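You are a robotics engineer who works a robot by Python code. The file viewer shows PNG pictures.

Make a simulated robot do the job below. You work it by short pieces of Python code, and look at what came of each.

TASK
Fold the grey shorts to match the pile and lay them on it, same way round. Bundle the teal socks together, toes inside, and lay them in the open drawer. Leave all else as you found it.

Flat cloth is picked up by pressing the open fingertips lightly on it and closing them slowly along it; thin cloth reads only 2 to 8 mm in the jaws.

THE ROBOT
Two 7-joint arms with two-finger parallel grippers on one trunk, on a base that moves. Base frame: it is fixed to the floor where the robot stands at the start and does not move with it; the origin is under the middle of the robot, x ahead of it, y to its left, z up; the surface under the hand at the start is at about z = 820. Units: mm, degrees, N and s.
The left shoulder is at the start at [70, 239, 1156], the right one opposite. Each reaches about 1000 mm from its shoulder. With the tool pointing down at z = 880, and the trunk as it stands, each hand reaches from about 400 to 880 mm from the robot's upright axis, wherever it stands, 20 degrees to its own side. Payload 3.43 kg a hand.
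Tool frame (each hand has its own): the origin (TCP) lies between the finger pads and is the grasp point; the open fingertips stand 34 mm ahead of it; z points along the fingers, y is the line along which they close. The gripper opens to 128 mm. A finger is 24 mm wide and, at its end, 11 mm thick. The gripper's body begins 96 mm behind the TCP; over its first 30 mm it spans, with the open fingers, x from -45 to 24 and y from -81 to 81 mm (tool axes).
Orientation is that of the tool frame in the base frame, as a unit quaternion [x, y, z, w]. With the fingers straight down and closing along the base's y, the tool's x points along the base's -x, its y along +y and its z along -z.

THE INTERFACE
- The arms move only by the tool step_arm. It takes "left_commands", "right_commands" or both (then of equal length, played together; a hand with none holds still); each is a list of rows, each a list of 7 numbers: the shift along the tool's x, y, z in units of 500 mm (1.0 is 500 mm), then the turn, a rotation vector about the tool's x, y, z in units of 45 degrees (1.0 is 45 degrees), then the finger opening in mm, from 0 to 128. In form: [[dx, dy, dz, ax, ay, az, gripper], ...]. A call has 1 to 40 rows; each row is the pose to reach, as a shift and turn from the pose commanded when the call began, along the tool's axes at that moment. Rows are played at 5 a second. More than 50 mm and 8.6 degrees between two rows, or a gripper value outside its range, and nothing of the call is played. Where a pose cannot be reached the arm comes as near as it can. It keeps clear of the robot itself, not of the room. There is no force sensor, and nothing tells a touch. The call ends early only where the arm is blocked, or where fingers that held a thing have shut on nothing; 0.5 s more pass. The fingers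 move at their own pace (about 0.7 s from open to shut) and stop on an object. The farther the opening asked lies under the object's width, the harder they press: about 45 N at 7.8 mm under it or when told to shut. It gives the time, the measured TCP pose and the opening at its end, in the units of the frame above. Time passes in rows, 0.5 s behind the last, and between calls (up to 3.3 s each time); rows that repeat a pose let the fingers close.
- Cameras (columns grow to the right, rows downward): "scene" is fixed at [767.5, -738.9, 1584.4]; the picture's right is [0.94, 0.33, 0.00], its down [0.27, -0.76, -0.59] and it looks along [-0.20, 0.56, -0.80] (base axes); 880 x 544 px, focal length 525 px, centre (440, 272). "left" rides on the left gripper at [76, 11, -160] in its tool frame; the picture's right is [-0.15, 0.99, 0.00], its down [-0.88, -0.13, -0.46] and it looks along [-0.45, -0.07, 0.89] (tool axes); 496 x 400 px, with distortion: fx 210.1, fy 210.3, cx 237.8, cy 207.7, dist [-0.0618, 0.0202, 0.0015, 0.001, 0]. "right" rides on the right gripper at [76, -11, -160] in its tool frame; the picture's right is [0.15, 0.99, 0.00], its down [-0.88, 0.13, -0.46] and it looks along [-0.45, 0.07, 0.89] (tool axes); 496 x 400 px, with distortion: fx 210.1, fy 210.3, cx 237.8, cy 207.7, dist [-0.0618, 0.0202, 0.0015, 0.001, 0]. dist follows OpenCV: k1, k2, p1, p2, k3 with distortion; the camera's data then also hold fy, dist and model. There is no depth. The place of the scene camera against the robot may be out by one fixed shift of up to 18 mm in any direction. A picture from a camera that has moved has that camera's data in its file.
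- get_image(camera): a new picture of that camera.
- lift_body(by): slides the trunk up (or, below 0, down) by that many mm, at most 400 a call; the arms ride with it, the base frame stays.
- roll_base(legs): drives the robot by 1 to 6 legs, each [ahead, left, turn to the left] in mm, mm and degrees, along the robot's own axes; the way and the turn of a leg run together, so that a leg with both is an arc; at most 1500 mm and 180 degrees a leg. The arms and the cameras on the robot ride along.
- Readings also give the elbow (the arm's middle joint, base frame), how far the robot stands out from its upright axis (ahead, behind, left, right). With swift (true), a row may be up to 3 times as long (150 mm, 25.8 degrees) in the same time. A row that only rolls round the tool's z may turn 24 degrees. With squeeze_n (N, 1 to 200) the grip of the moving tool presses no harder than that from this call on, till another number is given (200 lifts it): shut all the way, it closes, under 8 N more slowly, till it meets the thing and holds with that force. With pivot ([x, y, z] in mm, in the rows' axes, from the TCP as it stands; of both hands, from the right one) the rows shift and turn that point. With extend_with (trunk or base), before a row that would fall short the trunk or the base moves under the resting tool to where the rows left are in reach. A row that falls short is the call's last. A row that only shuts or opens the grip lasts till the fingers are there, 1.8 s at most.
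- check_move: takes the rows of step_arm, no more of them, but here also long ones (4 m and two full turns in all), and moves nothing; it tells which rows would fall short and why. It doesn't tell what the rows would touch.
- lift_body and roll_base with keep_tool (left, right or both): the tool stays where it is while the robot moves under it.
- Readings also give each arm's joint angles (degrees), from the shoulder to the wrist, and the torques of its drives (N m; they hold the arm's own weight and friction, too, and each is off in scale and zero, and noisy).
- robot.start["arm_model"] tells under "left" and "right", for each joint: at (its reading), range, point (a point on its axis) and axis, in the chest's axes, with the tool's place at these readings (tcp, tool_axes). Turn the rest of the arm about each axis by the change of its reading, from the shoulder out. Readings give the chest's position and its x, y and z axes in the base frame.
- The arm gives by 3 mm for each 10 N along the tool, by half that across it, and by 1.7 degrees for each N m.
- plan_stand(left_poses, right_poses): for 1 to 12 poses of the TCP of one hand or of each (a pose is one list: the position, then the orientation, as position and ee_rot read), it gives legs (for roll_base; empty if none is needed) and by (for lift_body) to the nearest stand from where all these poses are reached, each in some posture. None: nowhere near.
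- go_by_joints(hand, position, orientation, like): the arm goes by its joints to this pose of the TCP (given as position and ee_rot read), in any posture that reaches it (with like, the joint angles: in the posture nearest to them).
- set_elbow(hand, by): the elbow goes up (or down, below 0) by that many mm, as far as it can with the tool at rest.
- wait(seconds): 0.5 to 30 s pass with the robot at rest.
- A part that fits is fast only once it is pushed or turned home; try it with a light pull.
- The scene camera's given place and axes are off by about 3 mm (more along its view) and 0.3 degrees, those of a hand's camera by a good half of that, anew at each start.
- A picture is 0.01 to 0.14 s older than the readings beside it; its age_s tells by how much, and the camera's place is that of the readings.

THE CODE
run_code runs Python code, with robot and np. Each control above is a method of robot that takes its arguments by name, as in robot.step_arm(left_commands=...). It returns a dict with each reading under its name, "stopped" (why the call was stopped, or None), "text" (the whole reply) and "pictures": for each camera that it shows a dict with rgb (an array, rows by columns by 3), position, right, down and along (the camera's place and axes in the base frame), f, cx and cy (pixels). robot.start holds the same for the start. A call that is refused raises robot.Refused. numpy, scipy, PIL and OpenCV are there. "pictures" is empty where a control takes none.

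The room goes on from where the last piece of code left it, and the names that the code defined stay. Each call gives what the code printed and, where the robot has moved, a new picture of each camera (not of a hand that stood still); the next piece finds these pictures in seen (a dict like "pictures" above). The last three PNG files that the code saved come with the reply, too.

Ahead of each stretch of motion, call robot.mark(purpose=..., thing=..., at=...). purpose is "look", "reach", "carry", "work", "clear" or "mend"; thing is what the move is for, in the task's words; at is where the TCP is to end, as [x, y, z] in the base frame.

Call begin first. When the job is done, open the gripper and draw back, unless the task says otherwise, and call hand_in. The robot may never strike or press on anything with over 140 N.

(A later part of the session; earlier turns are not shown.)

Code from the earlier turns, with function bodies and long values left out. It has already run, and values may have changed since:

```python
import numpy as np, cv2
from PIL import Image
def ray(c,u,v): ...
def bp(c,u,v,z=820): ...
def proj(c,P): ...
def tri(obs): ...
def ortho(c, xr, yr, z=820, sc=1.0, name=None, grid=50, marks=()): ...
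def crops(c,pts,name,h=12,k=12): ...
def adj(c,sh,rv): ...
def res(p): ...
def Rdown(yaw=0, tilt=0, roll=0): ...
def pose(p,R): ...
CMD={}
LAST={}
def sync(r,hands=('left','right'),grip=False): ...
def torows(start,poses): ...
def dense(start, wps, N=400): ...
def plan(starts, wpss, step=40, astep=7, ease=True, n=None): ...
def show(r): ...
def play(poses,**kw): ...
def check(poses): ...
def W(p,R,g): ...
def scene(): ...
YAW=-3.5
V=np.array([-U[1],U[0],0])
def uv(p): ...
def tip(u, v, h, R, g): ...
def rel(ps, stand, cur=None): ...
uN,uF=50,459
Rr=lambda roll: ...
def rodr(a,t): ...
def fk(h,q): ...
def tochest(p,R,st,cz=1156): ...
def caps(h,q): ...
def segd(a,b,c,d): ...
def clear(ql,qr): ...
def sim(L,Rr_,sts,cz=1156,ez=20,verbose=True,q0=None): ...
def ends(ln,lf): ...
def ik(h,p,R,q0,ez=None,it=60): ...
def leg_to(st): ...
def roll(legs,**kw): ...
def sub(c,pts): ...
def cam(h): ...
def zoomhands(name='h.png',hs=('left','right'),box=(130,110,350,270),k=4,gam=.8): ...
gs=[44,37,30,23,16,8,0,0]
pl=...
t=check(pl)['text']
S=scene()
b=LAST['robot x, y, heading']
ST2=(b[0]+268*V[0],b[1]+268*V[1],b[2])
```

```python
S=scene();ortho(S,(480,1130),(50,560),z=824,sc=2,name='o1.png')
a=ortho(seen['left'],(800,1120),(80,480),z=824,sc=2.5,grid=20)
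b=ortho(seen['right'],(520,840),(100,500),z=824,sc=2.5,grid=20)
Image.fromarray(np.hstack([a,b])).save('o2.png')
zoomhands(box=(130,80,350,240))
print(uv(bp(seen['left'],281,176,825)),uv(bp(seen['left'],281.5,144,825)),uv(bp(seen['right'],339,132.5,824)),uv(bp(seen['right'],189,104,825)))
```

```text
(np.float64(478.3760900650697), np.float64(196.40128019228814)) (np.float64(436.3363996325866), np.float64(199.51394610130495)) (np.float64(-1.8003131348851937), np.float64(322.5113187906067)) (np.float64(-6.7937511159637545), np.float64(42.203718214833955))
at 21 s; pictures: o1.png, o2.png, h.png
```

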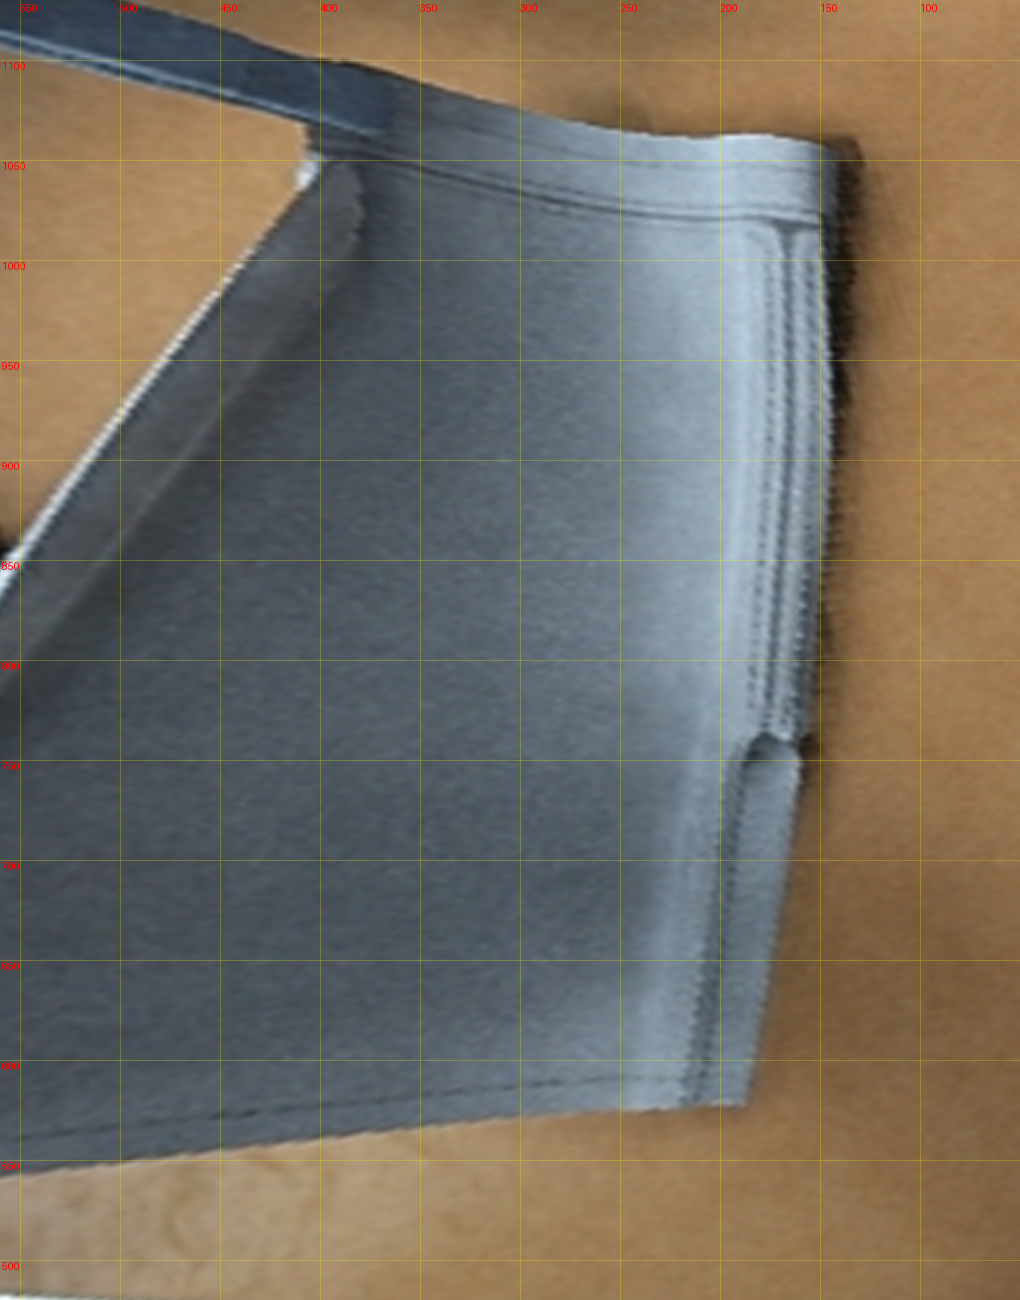

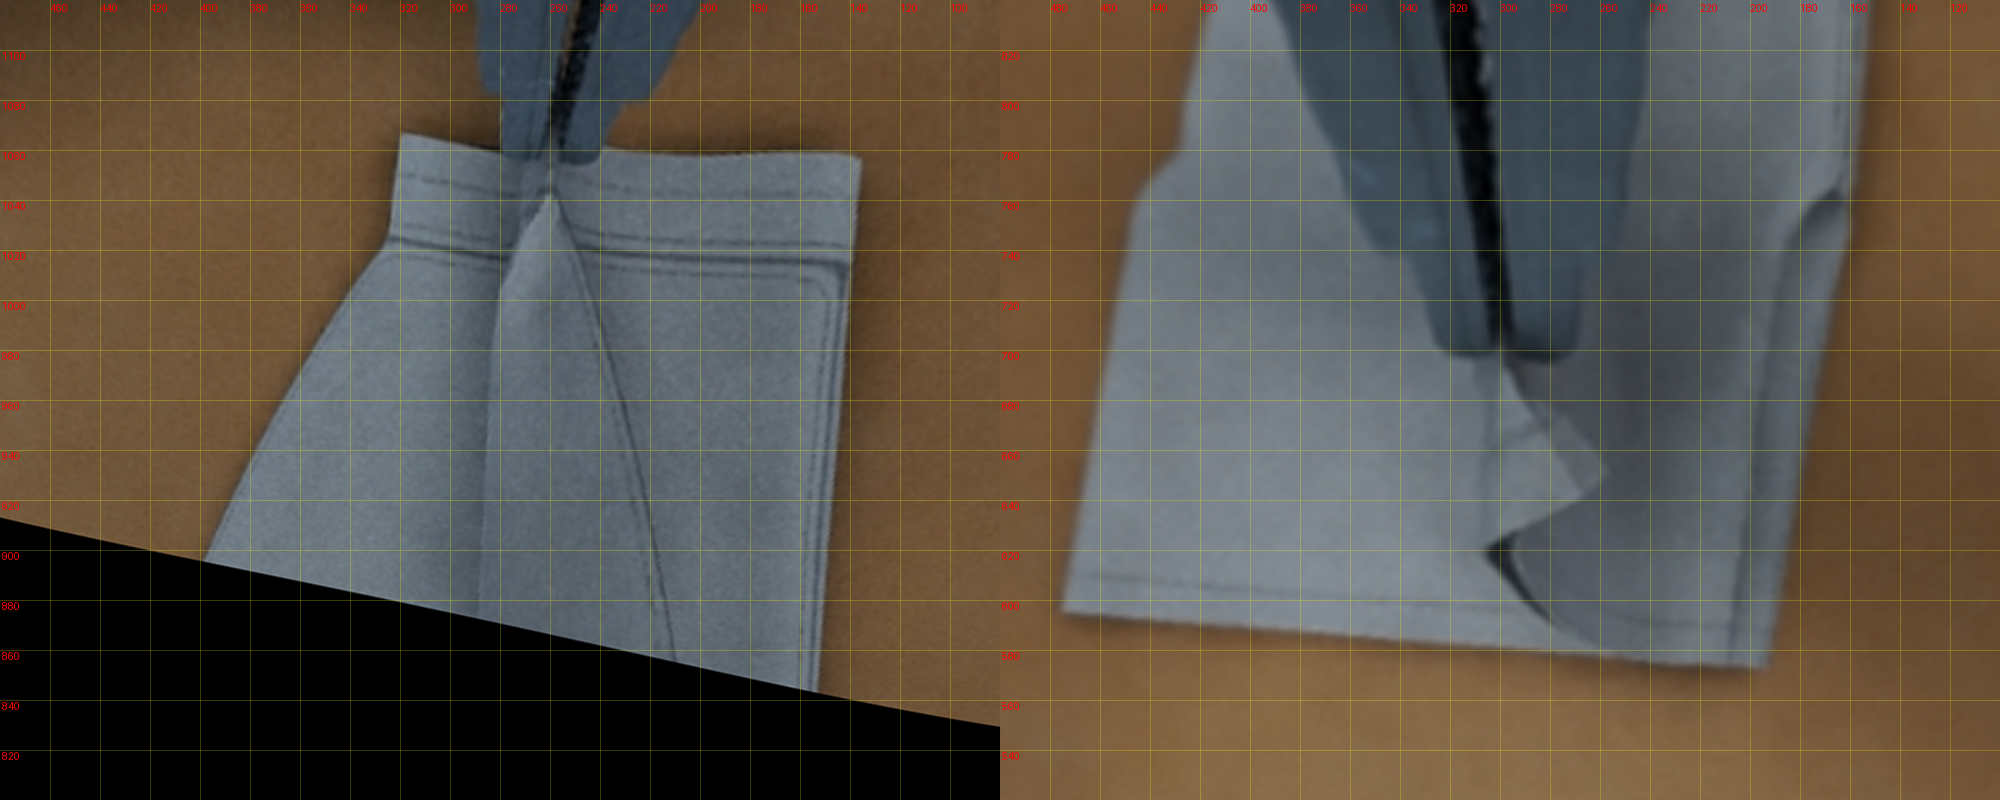

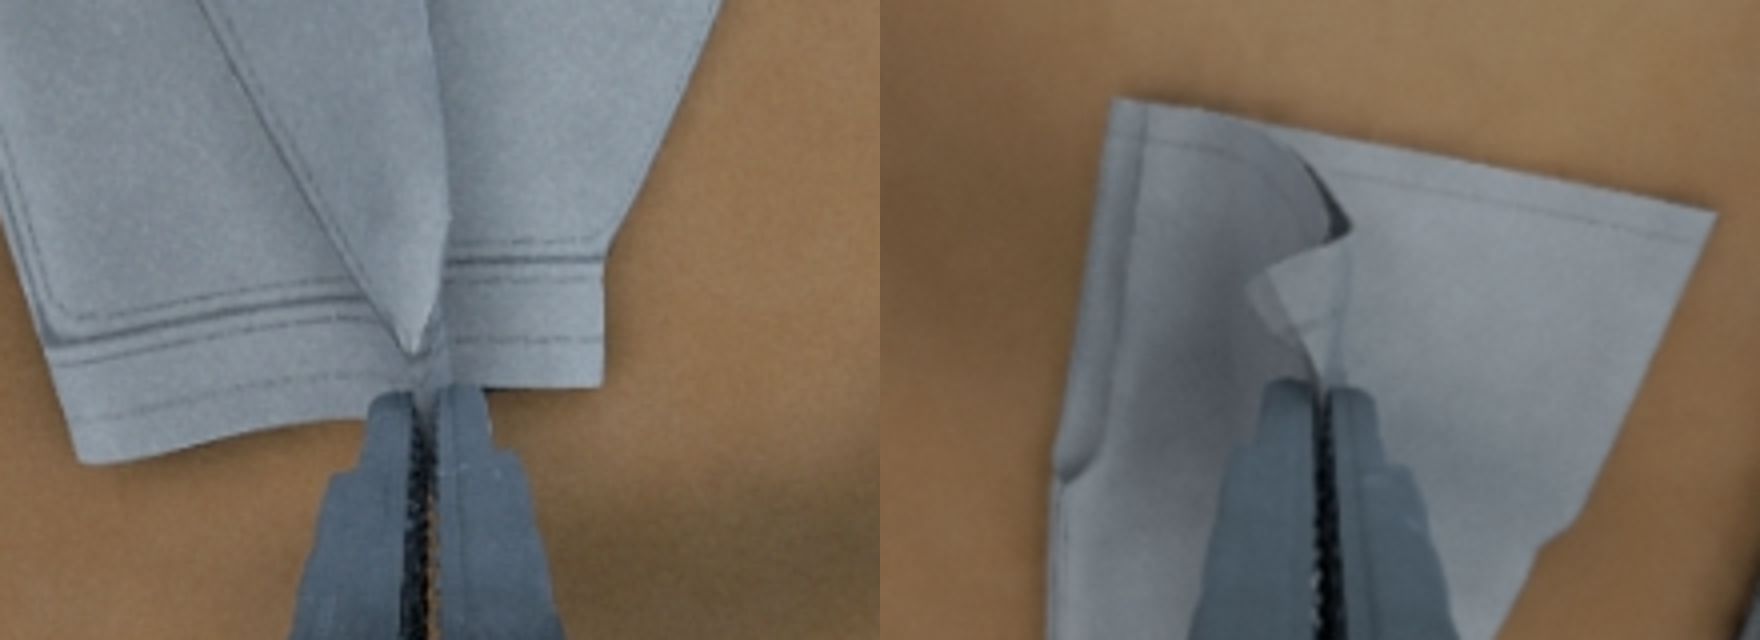

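```python
ST2=tuple(LAST['robot x, y, heading'])
for ln,lf,yw in [(25,50,0),(35,50,0),(45,50,0),(35,50,-10)]:
    Rn=lambda a:Rdown(YAW+yw*a/ln,0,-a)
    L2=[tip(458,152,66,Rr(-lf*.45),0),tip(458,163,42,Rr(-lf*.8),0),tip(458,168,20,Rr(-lf),0),tip(458,205,55,Rr(-lf),36)]
    R2=[tip(52,215,165,Rn(ln*.45),0),tip(48,272,80,Rn(ln*.8),0),tip(47,291,18,Rn(ln),0),tip(47,325,58,Rn(ln),36)]
    sim(L2,R2,[ST2]*4)
    print(ln,lf,yw,check({'left':L2,'right':R2})['text'])
```

```text
[ 83.  44. -82.  80.  90. -71.  75.] [ 110.    3.  -93.  118.  -76.   90. -107.] err 0 0 marg 44 25 clear 170
[ 76.  54. -83.  87.  96. -48.  68.] [ 105.  -12. -101.  116.  -84.   91.  -94.] err 0 0 marg 57 11 clear 107
[ 70.  57. -83.  88. 105. -35.  57.] [  98.  -19. -107.  112.  -90.   94.  -90.] err 0 0 marg 56 4 clear 81
[ 73.  62. -82.  93. 107. -37.  57.] [ 102.  -23. -102.  110.  -84.   96.  -89.] err 0 1 marg 51 0 clear 50
25 50 0 every row is in reach
[ 83.  44. -82.  80.  90. -71.  75.] [ 112.   -0.  -95.  117.  -76.   91. -105.] err 0 0 marg 44 23 clear 161
[ 76.  54. -83.  87.  96. -48.  68.] [ 106.  -18. -103.  113.  -83.   95.  -92.] err 0 0 marg 57 5 clear 73
[ 70.  57. -83.  88. 105. -35.  57.] [  94.  -23. -108.  108.  -91.  105.  -88.] err 0 18 marg 56 0 clear 66
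[ 73.  62. -82.  93. 107. -37.  57.] [  97.  -23. -102.  106.  -86.  108.  -87.] err 0 47 marg 51 0 clear 61
35 50 0 right hand would fall short: row 4 (row 4: joint 2, 6 at its end (1 is at the shoulder); short by 41.0 mm and 0.0 degrees; the last pose is in reach with the trunk moved by -400.0 mm; with extend_with the robot looks for a place from which the rows are in reach)
[ 83.  44. -82.  80.  90. -71.  75.] [ 115.   -3.  -97.  117.  -76.   91. -104.] err 0 0 marg 44 20 clear 153
[ 76.  54. -83.  87.  96. -48.  68.] [ 107.  -23. -105.  110.  -82.  100.  -90.] err 0 3 marg 57 0 clear 45
[ 70.  57. -83.  88. 105. -35.  57.] [  89.  -23. -110.  103.  -93.  115.  -86.] err 0 54 marg 56 0 clear 83
[ 73.  62. -82.  93. 107. -37.  57.] [  94.  -23. -105.  102.  -87.  115.  -85.] err 0 87 marg 51 0 clear 79
45 50 0 right hand would fall short: row 3, 4 (row 3: joint 2, 6 at its end (1 is at the shoulder); short by 47.0 mm and 7.0 degrees; no clear posture reaches the last pose from here; it does with the base -71.0 mm ahead and 71.0 to the left; it does with the tool turned by [30.0, -2.0, 0.0] degrees about the base axes; with extend_with the robot looks for a place from which the rows are in reach)
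[ 83.  44. -82.  80.  90. -71.  75.] [ 112.   -1.  -95.  116.  -75.   91. -102.] err 0 0 marg 44 22 clear 162
[ 76.  54. -83.  87.  96. -48.  68.] [ 106.  -18. -103.  110.  -80.   96.  -87.] err 0 0 marg 57 5 clear 77
[ 70.  57. -83.  88. 105. -35.  57.] [  94.  -23. -108.  103.  -86.  105.  -83.] err 0 18 marg 56 0 clear 74
[ 73.  62. -82.  93. 107. -37.  57.] [  97.  -23. -102.  101.  -82.  108.  -81.] err 0 47 marg 51 0 clear 72
35 50 -10 right hand would fall short: row 4 (row 4: joint 2, 6 at its end (1 is at the shoulder); short by 41.0 mm and 0.0 degrees; no clear posture reaches the last pose from here; it does with the base 0.0 mm ahead and 100.0 to the left; it does with the tool turned by [12.0, 6.0, -6.0] degrees about the base axes; with extend_with the robot looks for a place from which the rows are in reach)
at 21 s; pictures: scene
```

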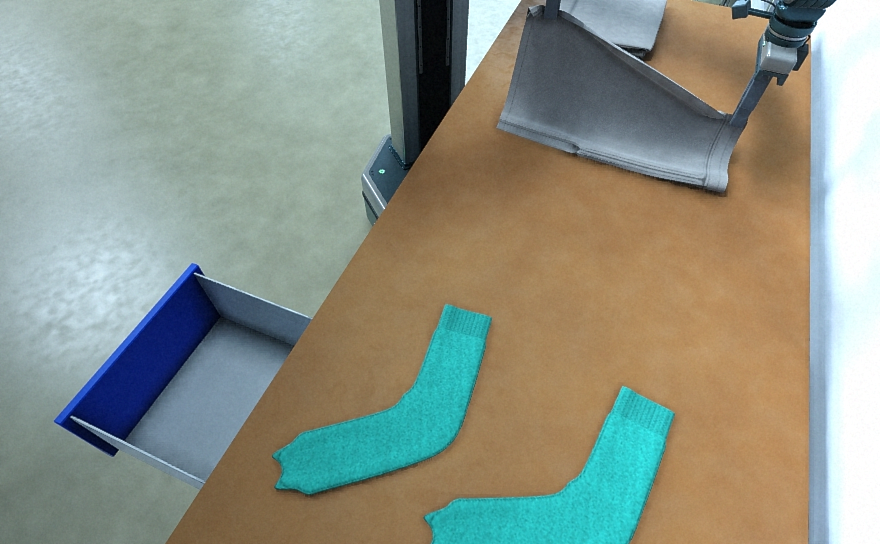

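```python
ln,lf=30,50
L2=[tip(458,152,68,Rr(-lf*.45),0),tip(458,162,46,Rr(-lf*.85),0),tip(458,168,20,Rr(-lf),0)]
R2=[tip(52,212,168,Rr(-ln*.5),0),tip(48,270,82,Rr(-ln*.9),0),tip(47,291,18,Rr(-ln),0)]
pl=plan(CMD,{'left':L2,'right':R2},step=28,astep=6)
t=check(pl)['text'];print(t,len(pl['left']));assert 'every row' in t
r=play(pl)
S=scene();ortho(S,(480,1130),(50,560),z=826,sc=2,name='o1.png')
zoomhands(box=(60,40,360,260),k=3)
```

```text
every row is in reach 12
stopped: None | t 24.0
left [1046.2, 320.6, 862.2] err [0.2 1.4 0.3] ang 0.2 grip 4.2 q [56.4, 54.3, -59.8, 88.9, 93.6, -45.7, 60.0] elbow [923.0, 814.0, 1020.0]
right [643.4, 458.7, 868.0] err [0.7 0.6 0.6] ang 0.3 grip 2.9 q [99.5, -23.2, -108.6, 110.4, -88.5, 96.2, -87.7] elbow [606.0, 271.0, 1210.0]
base [309.4, 607.3, -43.4] chest [314.0, 608.1, 1157.1]
at 24 s; pictures: scene, right, left, o1.png, h.png
```

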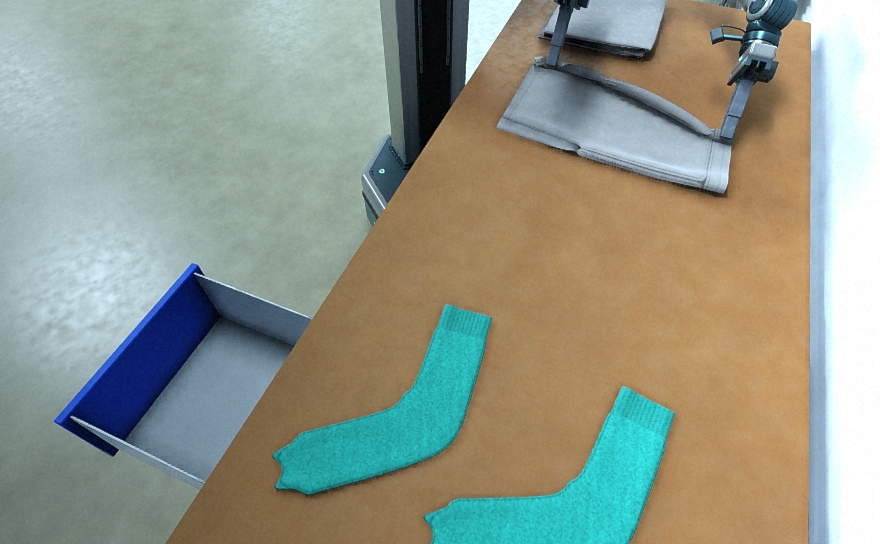

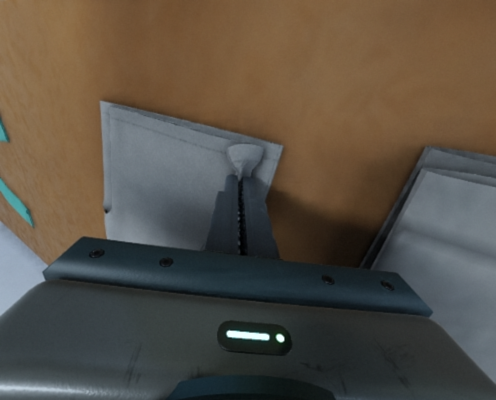

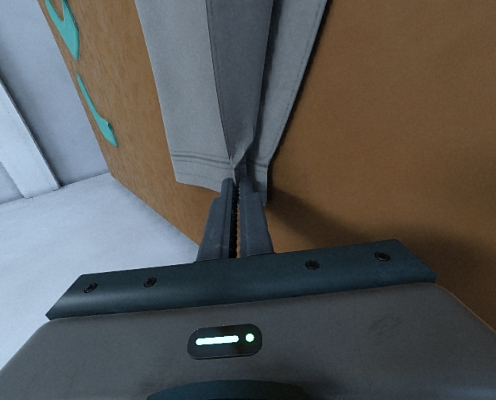

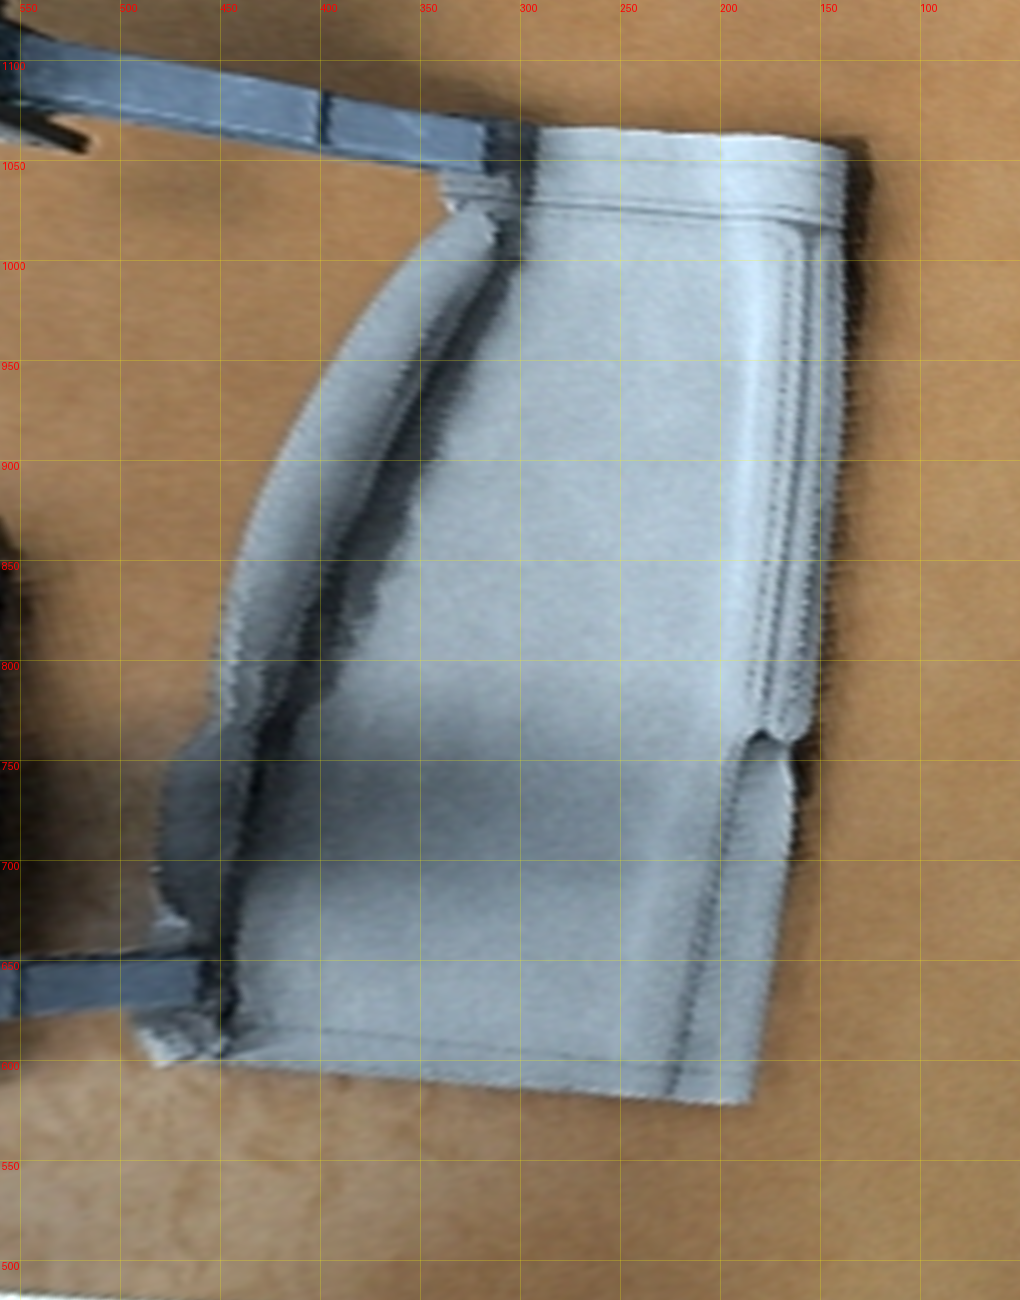

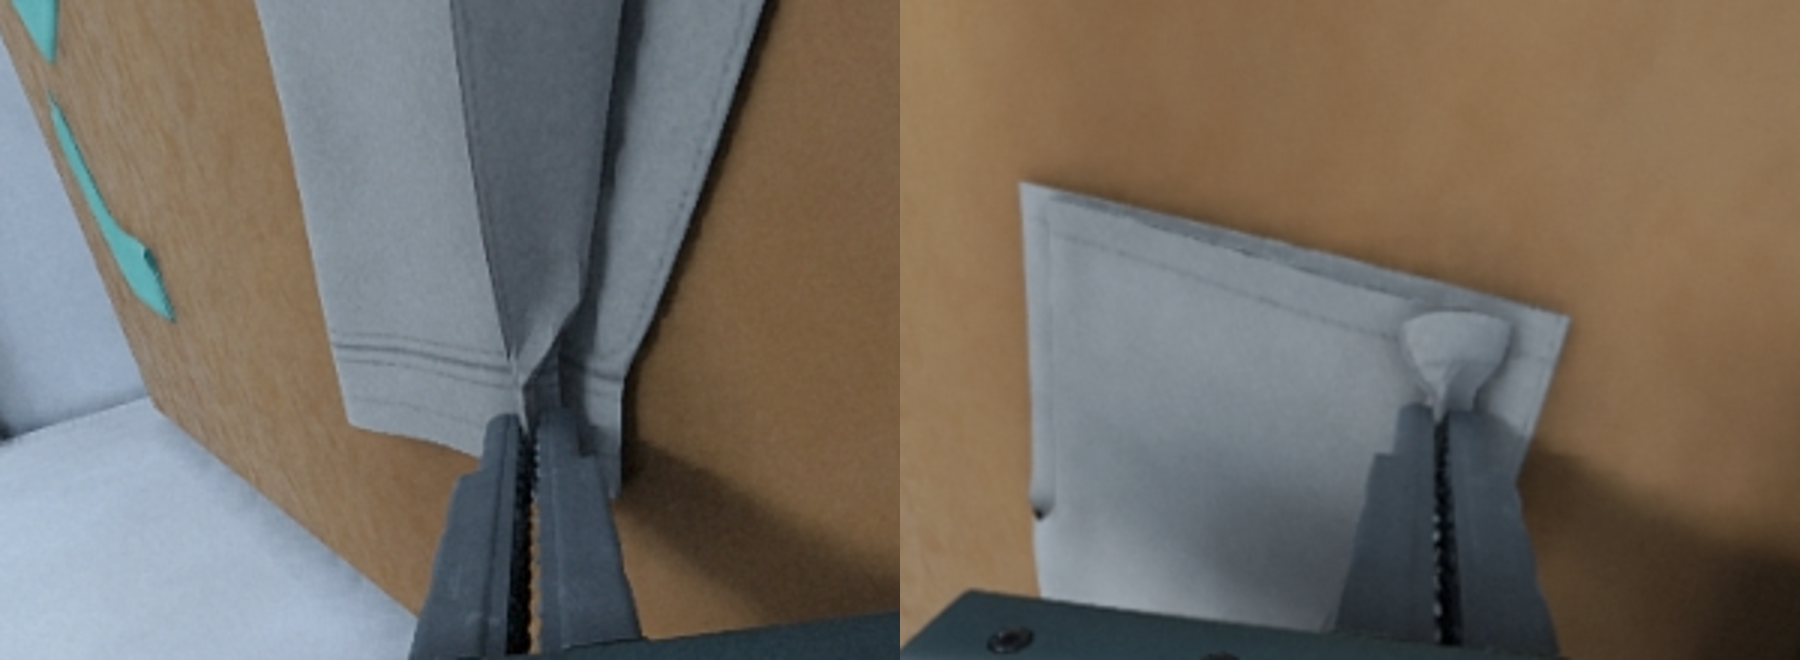

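```python
cl,cr=cam('left'),cam('right')
Image.fromarray(S['rgb'][100:210,480:760]).resize((1680,660),Image.BICUBIC).save('sc.png')
a=ortho(cl,(860,1100),(100,380),z=826,sc=3.2,grid=20)
b=ortho(cr,(540,780),(140,500),z=824,sc=3.2,grid=20)
Image.fromarray(np.hstack([a,b])).save('o2.png')
print('waist bottom corner',uv(bp(cl,267,205,825)),uv(bp(cl,268,167,825)))
print('hem outer',uv(bp(cr,283.5,145.5,824)),'inner bottom',uv(bp(cr,99.5,100.5,822)),'inner top',uv(bp(cr,109.5,105.5,825)))
print('fold corner',tri([(cl,176.5,181),(S,725.5,190)]))
```

```text
waist bottom corner (np.float64(476.4500655559847), np.float64(193.21772009940057)) (np.float64(437.12355053159246), np.float64(198.90681561643336))
hem outer (np.float64(0.06803684649761266), np.float64(322.5613617991068)) inner bottom (np.float64(-5.365437255175855), np.float64(35.17003395288751)) inner top (np.float64(-1.736562247619493), np.float64(64.45833271561565))
fold corner (array([1055.43,  134.16,  838.06]), [np.float64(0.9412156718787451), np.float64(0.9412156718785148)])
at 24 s; pictures: sc.png
```

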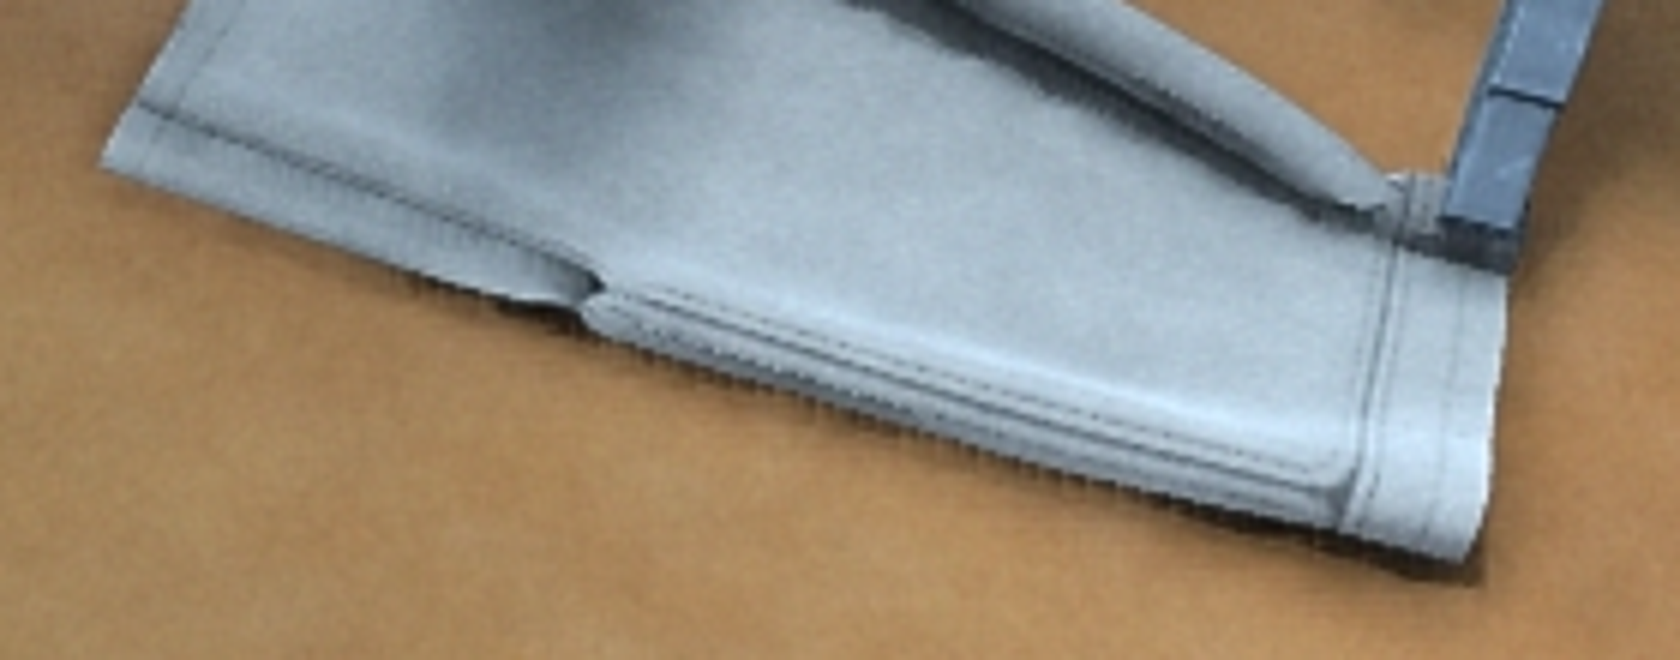

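View /workdir/runs/start0/o2.png

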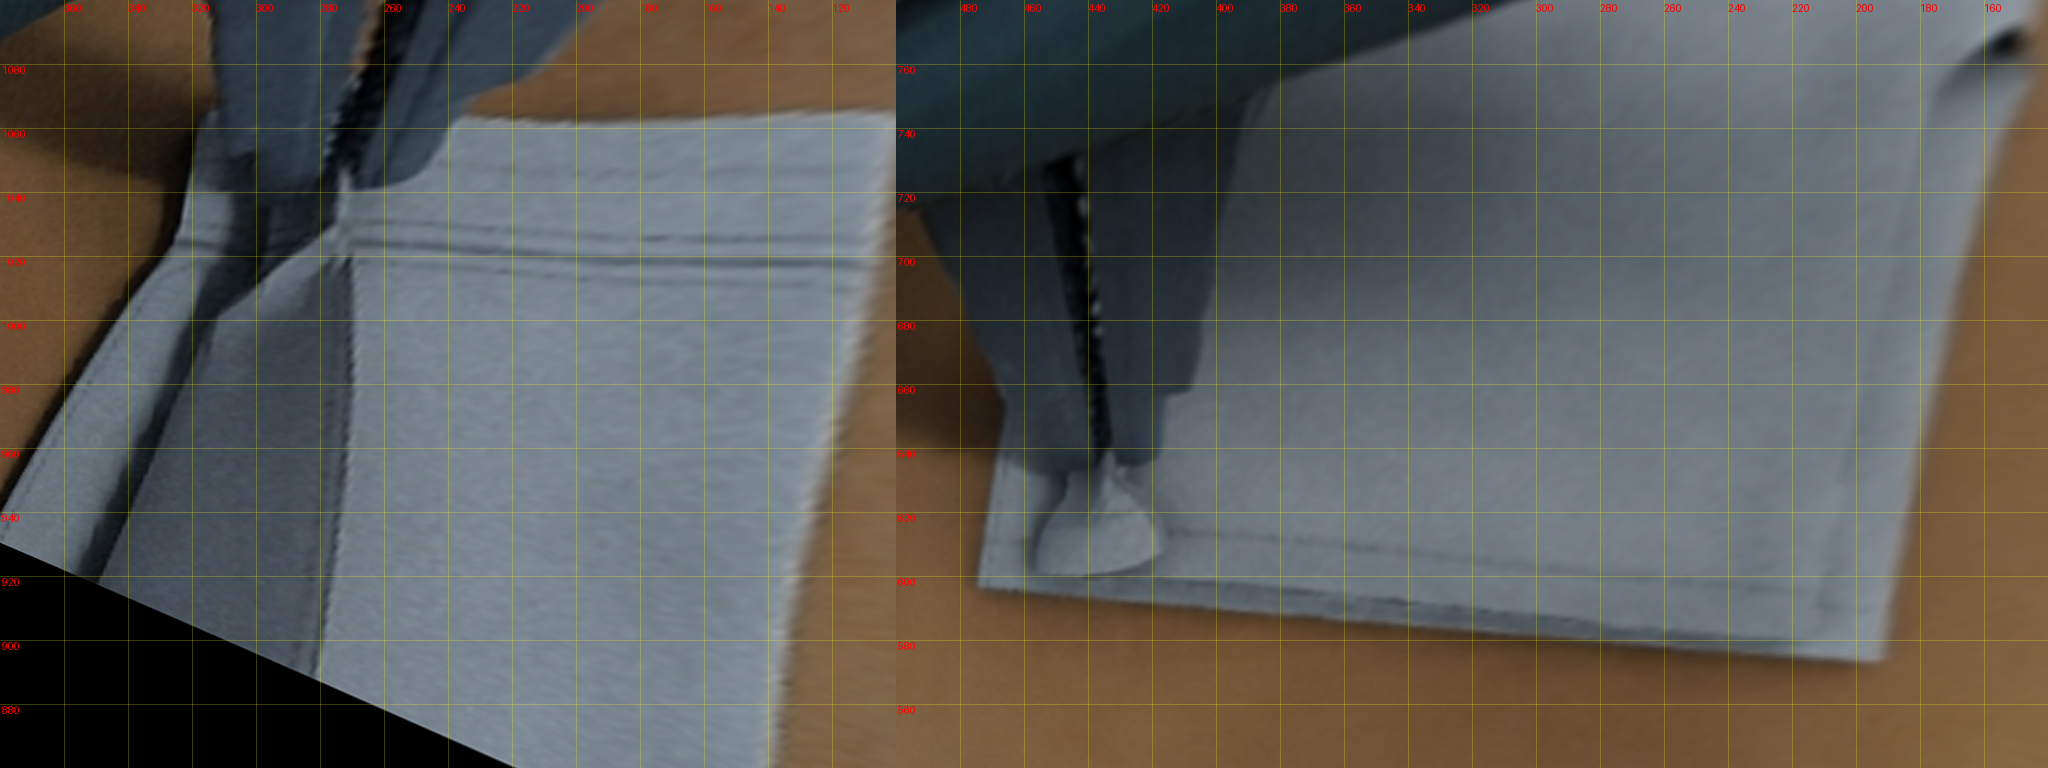

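```python
L2=[tip(458,105,82,Rr(-45),0),tip(458,45,128,Rr(-38),0),tip(458,8,140,Rr(-35),0),tip(458,45,118,Rr(-38),0),tip(458,105,64,Rr(-45),0),tip(458,153,20,Rr(-50),0)]
R2=[tip(49,190,120,Rr(-26),0),tip(52,85,215,Rr(-18),0),tip(52,18,240,Rr(-15),0),tip(51,85,186,Rr(-18),0),tip(48,185,94,Rr(-26),0),tip(46,266,18,Rr(-30),0)]
sim(L2,R2,[ST2]*6)
up=plan(CMD,{'left':L2[:3],'right':R2[:3]},step=40,astep=6)
dn=plan({'left':L2[2],'right':R2[2]},{'left':L2[3:],'right':R2[3:]},step=30,astep=6)
pl={h:up[h]+dn[h] for h in up}
t=check(pl)['text'];print(t,len(pl['left']));assert 'every row' in t
robot.mark(purpose='mend',thing='grey shorts',at=[float(x) for x in R2[-1][0]])
r=play(pl)
S=scene();ortho(S,(480,1130),(50,560),z=826,sc=2,name='o1.png')
zoomhands(box=(60,40,360,260),k=3)
```

```text
[ 74.  48. -74.  84.  94. -50.  69.] [ 112.   -5. -103.  118.  -82.   93. -101.] err 0 0 marg 60 18 clear 157
[ 85.  37. -79.  73.  95. -59.  72.] [ 118.   15.  -99.  116.  -76.   93. -123.] err 0 0 marg 56 22 clear 252
[ 87.  30. -80.  64.  95. -63.  71.] [ 118.   23.  -98.  112.  -75.   94. -135.] err 0 0 marg 52 21 clear 254
[ 85.  38. -81.  73.  95. -58.  72.] [ 115.   15. -100.  118.  -79.   92. -120.] err 0 0 marg 57 23 clear 250
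[ 78.  48. -84.  83.  98. -44.  67.] [ 108.   -5. -105.  119.  -85.   93.  -99.] err 0 0 marg 61 18 clear 158
[ 72.  55. -84.  87. 105. -34.  57.] [  99.  -20. -109.  112.  -90.   96.  -89.] err 0 0 marg 57 3 clear 85
every row is in reach 24
stopped: None | t 30.2
left [1045.1, 305.2, 862.1] err [0.  0.9 0.2] ang 0.3 grip 4.2 q [57.5, 52.5, -60.5, 88.0, 92.0, -45.8, 61.4] elbow [925.0, 800.0, 1018.0]
right [640.6, 433.8, 867.7] err [0.4 0.6 0.3] ang 0.2 grip 2.9 q [98.4, -19.4, -108.4, 112.7, -90.4, 97.4, -88.7] elbow [598.0, 243.0, 1204.0]
base [309.4, 607.3, -43.4] chest [314.0, 607.6, 1156.1]
at 30 s; pictures: scene, right, left, o1.png, h.png
```

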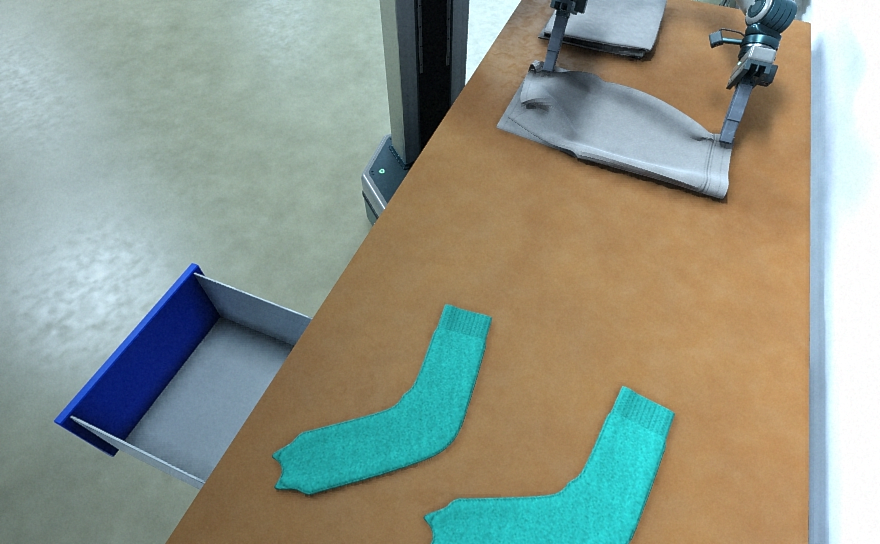

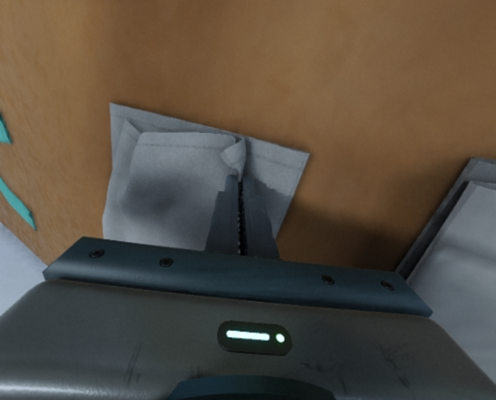

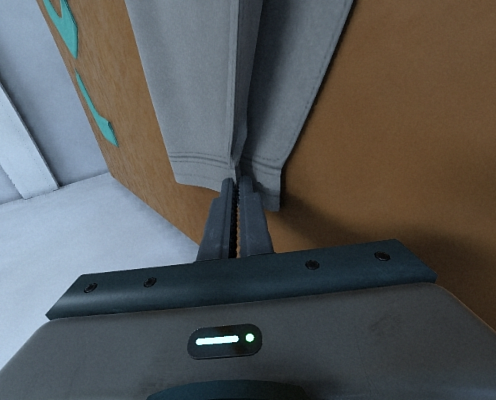

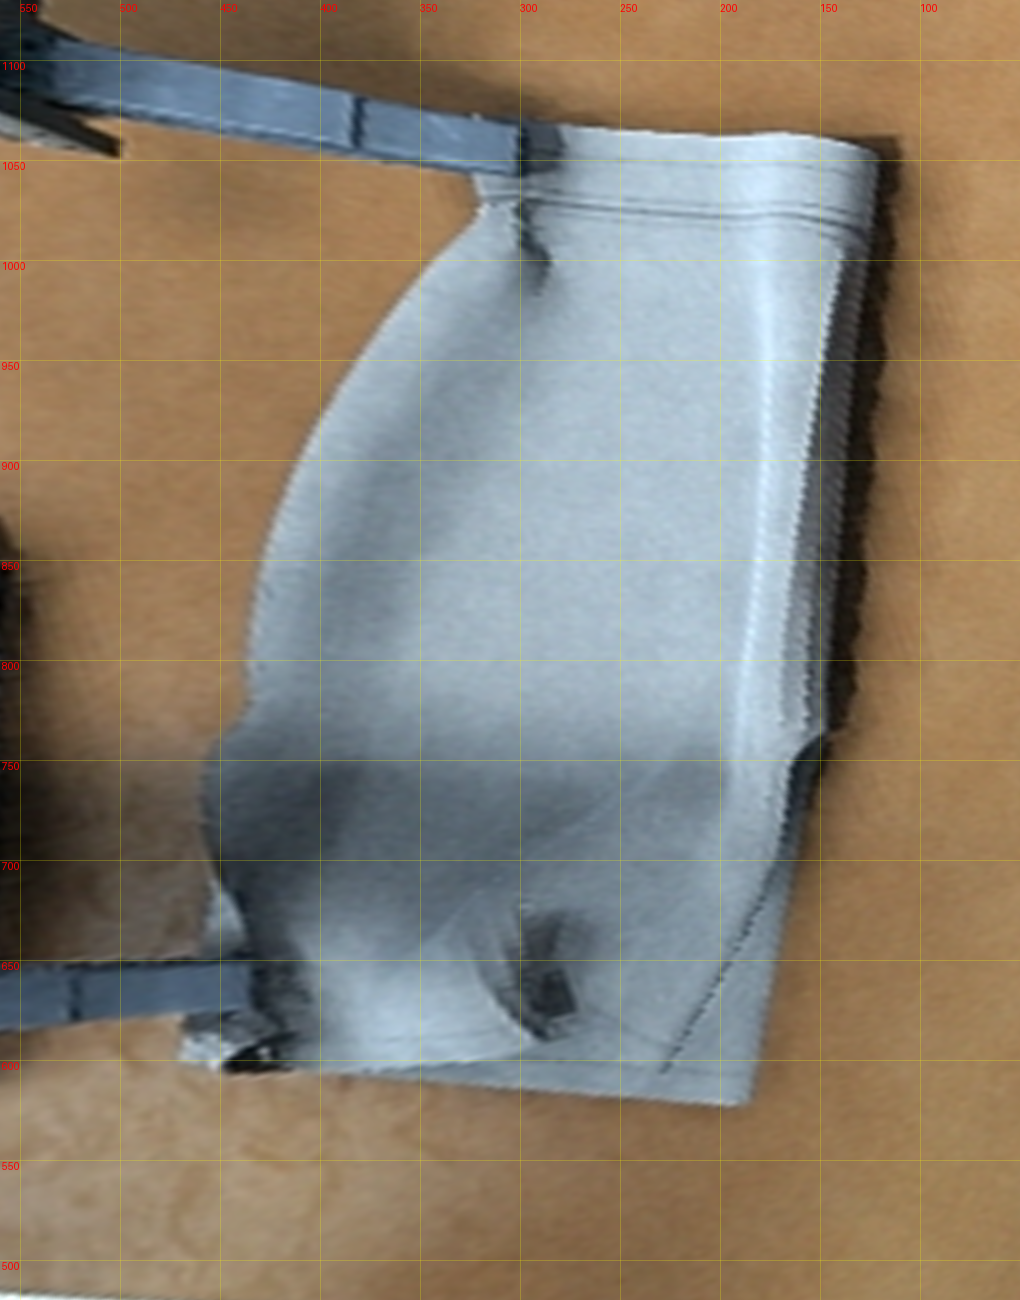

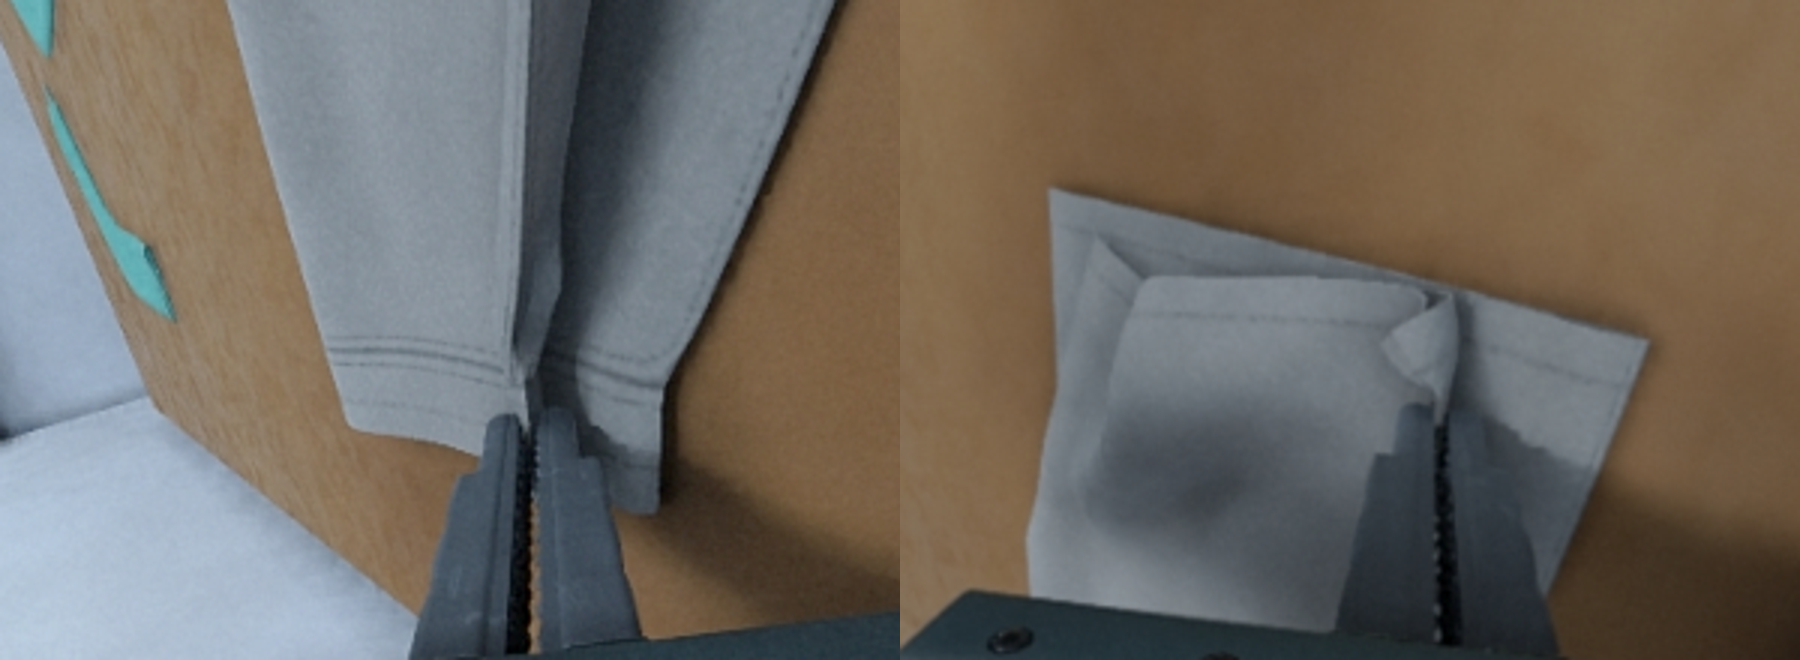

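```python
def release(h,g,side=+1):
    p,R,_=CMD[h]; return W(p-side*R.apply([0,1,0])*(g-4)/2,R,g)
a=release('left',30);b=release('right',30)
mid=lambda x,y:W((x[0]+y[0])/2,x[1],17)
pl={'left':[mid(CMD['left'],a),a],'right':[mid(CMD['right'],b),b]}
p2=plan({'left':a,'right':b},{'left':[tip(458,192,45,Rr(-48),34),tip(458,222,105,Rr(-30),50)],'right':[tip(46,300,42,Rr(-24),34),tip(50,325,110,Rr(-5),50)]},step=30,astep=6)
pl={h:pl[h]+p2[h] for h in pl}
t=check(pl)['text'];print(t,len(pl['left']));assert 'every row' in t
robot.mark(purpose='clear',thing='grey shorts',at=[float(x) for x in pl['right'][-1][0]])
r=play(pl)
S=scene();ortho(S,(480,1130),(50,560),z=826,sc=2,name='o1.png')
zoomhands(box=(60,40,360,260),k=3)
```

```text
every row is in reach 9
stopped: None | t 32.6
left [1048.9, 365.0, 954.6] err [0.2 0.9 0.2] ang 0.3 grip 49.0 q [74.2, 55.2, -64.8, 91.7, 89.6, -73.2, 73.3] elbow [945.0, 799.0, 1096.0]
right [647.5, 479.0, 963.9] err [0.6 1.2 0. ] ang 0.2 grip 48.8 q [99.0, -8.7, -89.0, 116.6, -83.0, 90.8, -94.7] elbow [563.0, 174.0, 1222.0]
base [309.4, 607.3, -43.4] chest [313.9, 607.4, 1155.4]
at 33 s; pictures: scene, right, left, o1.png, h.png
```

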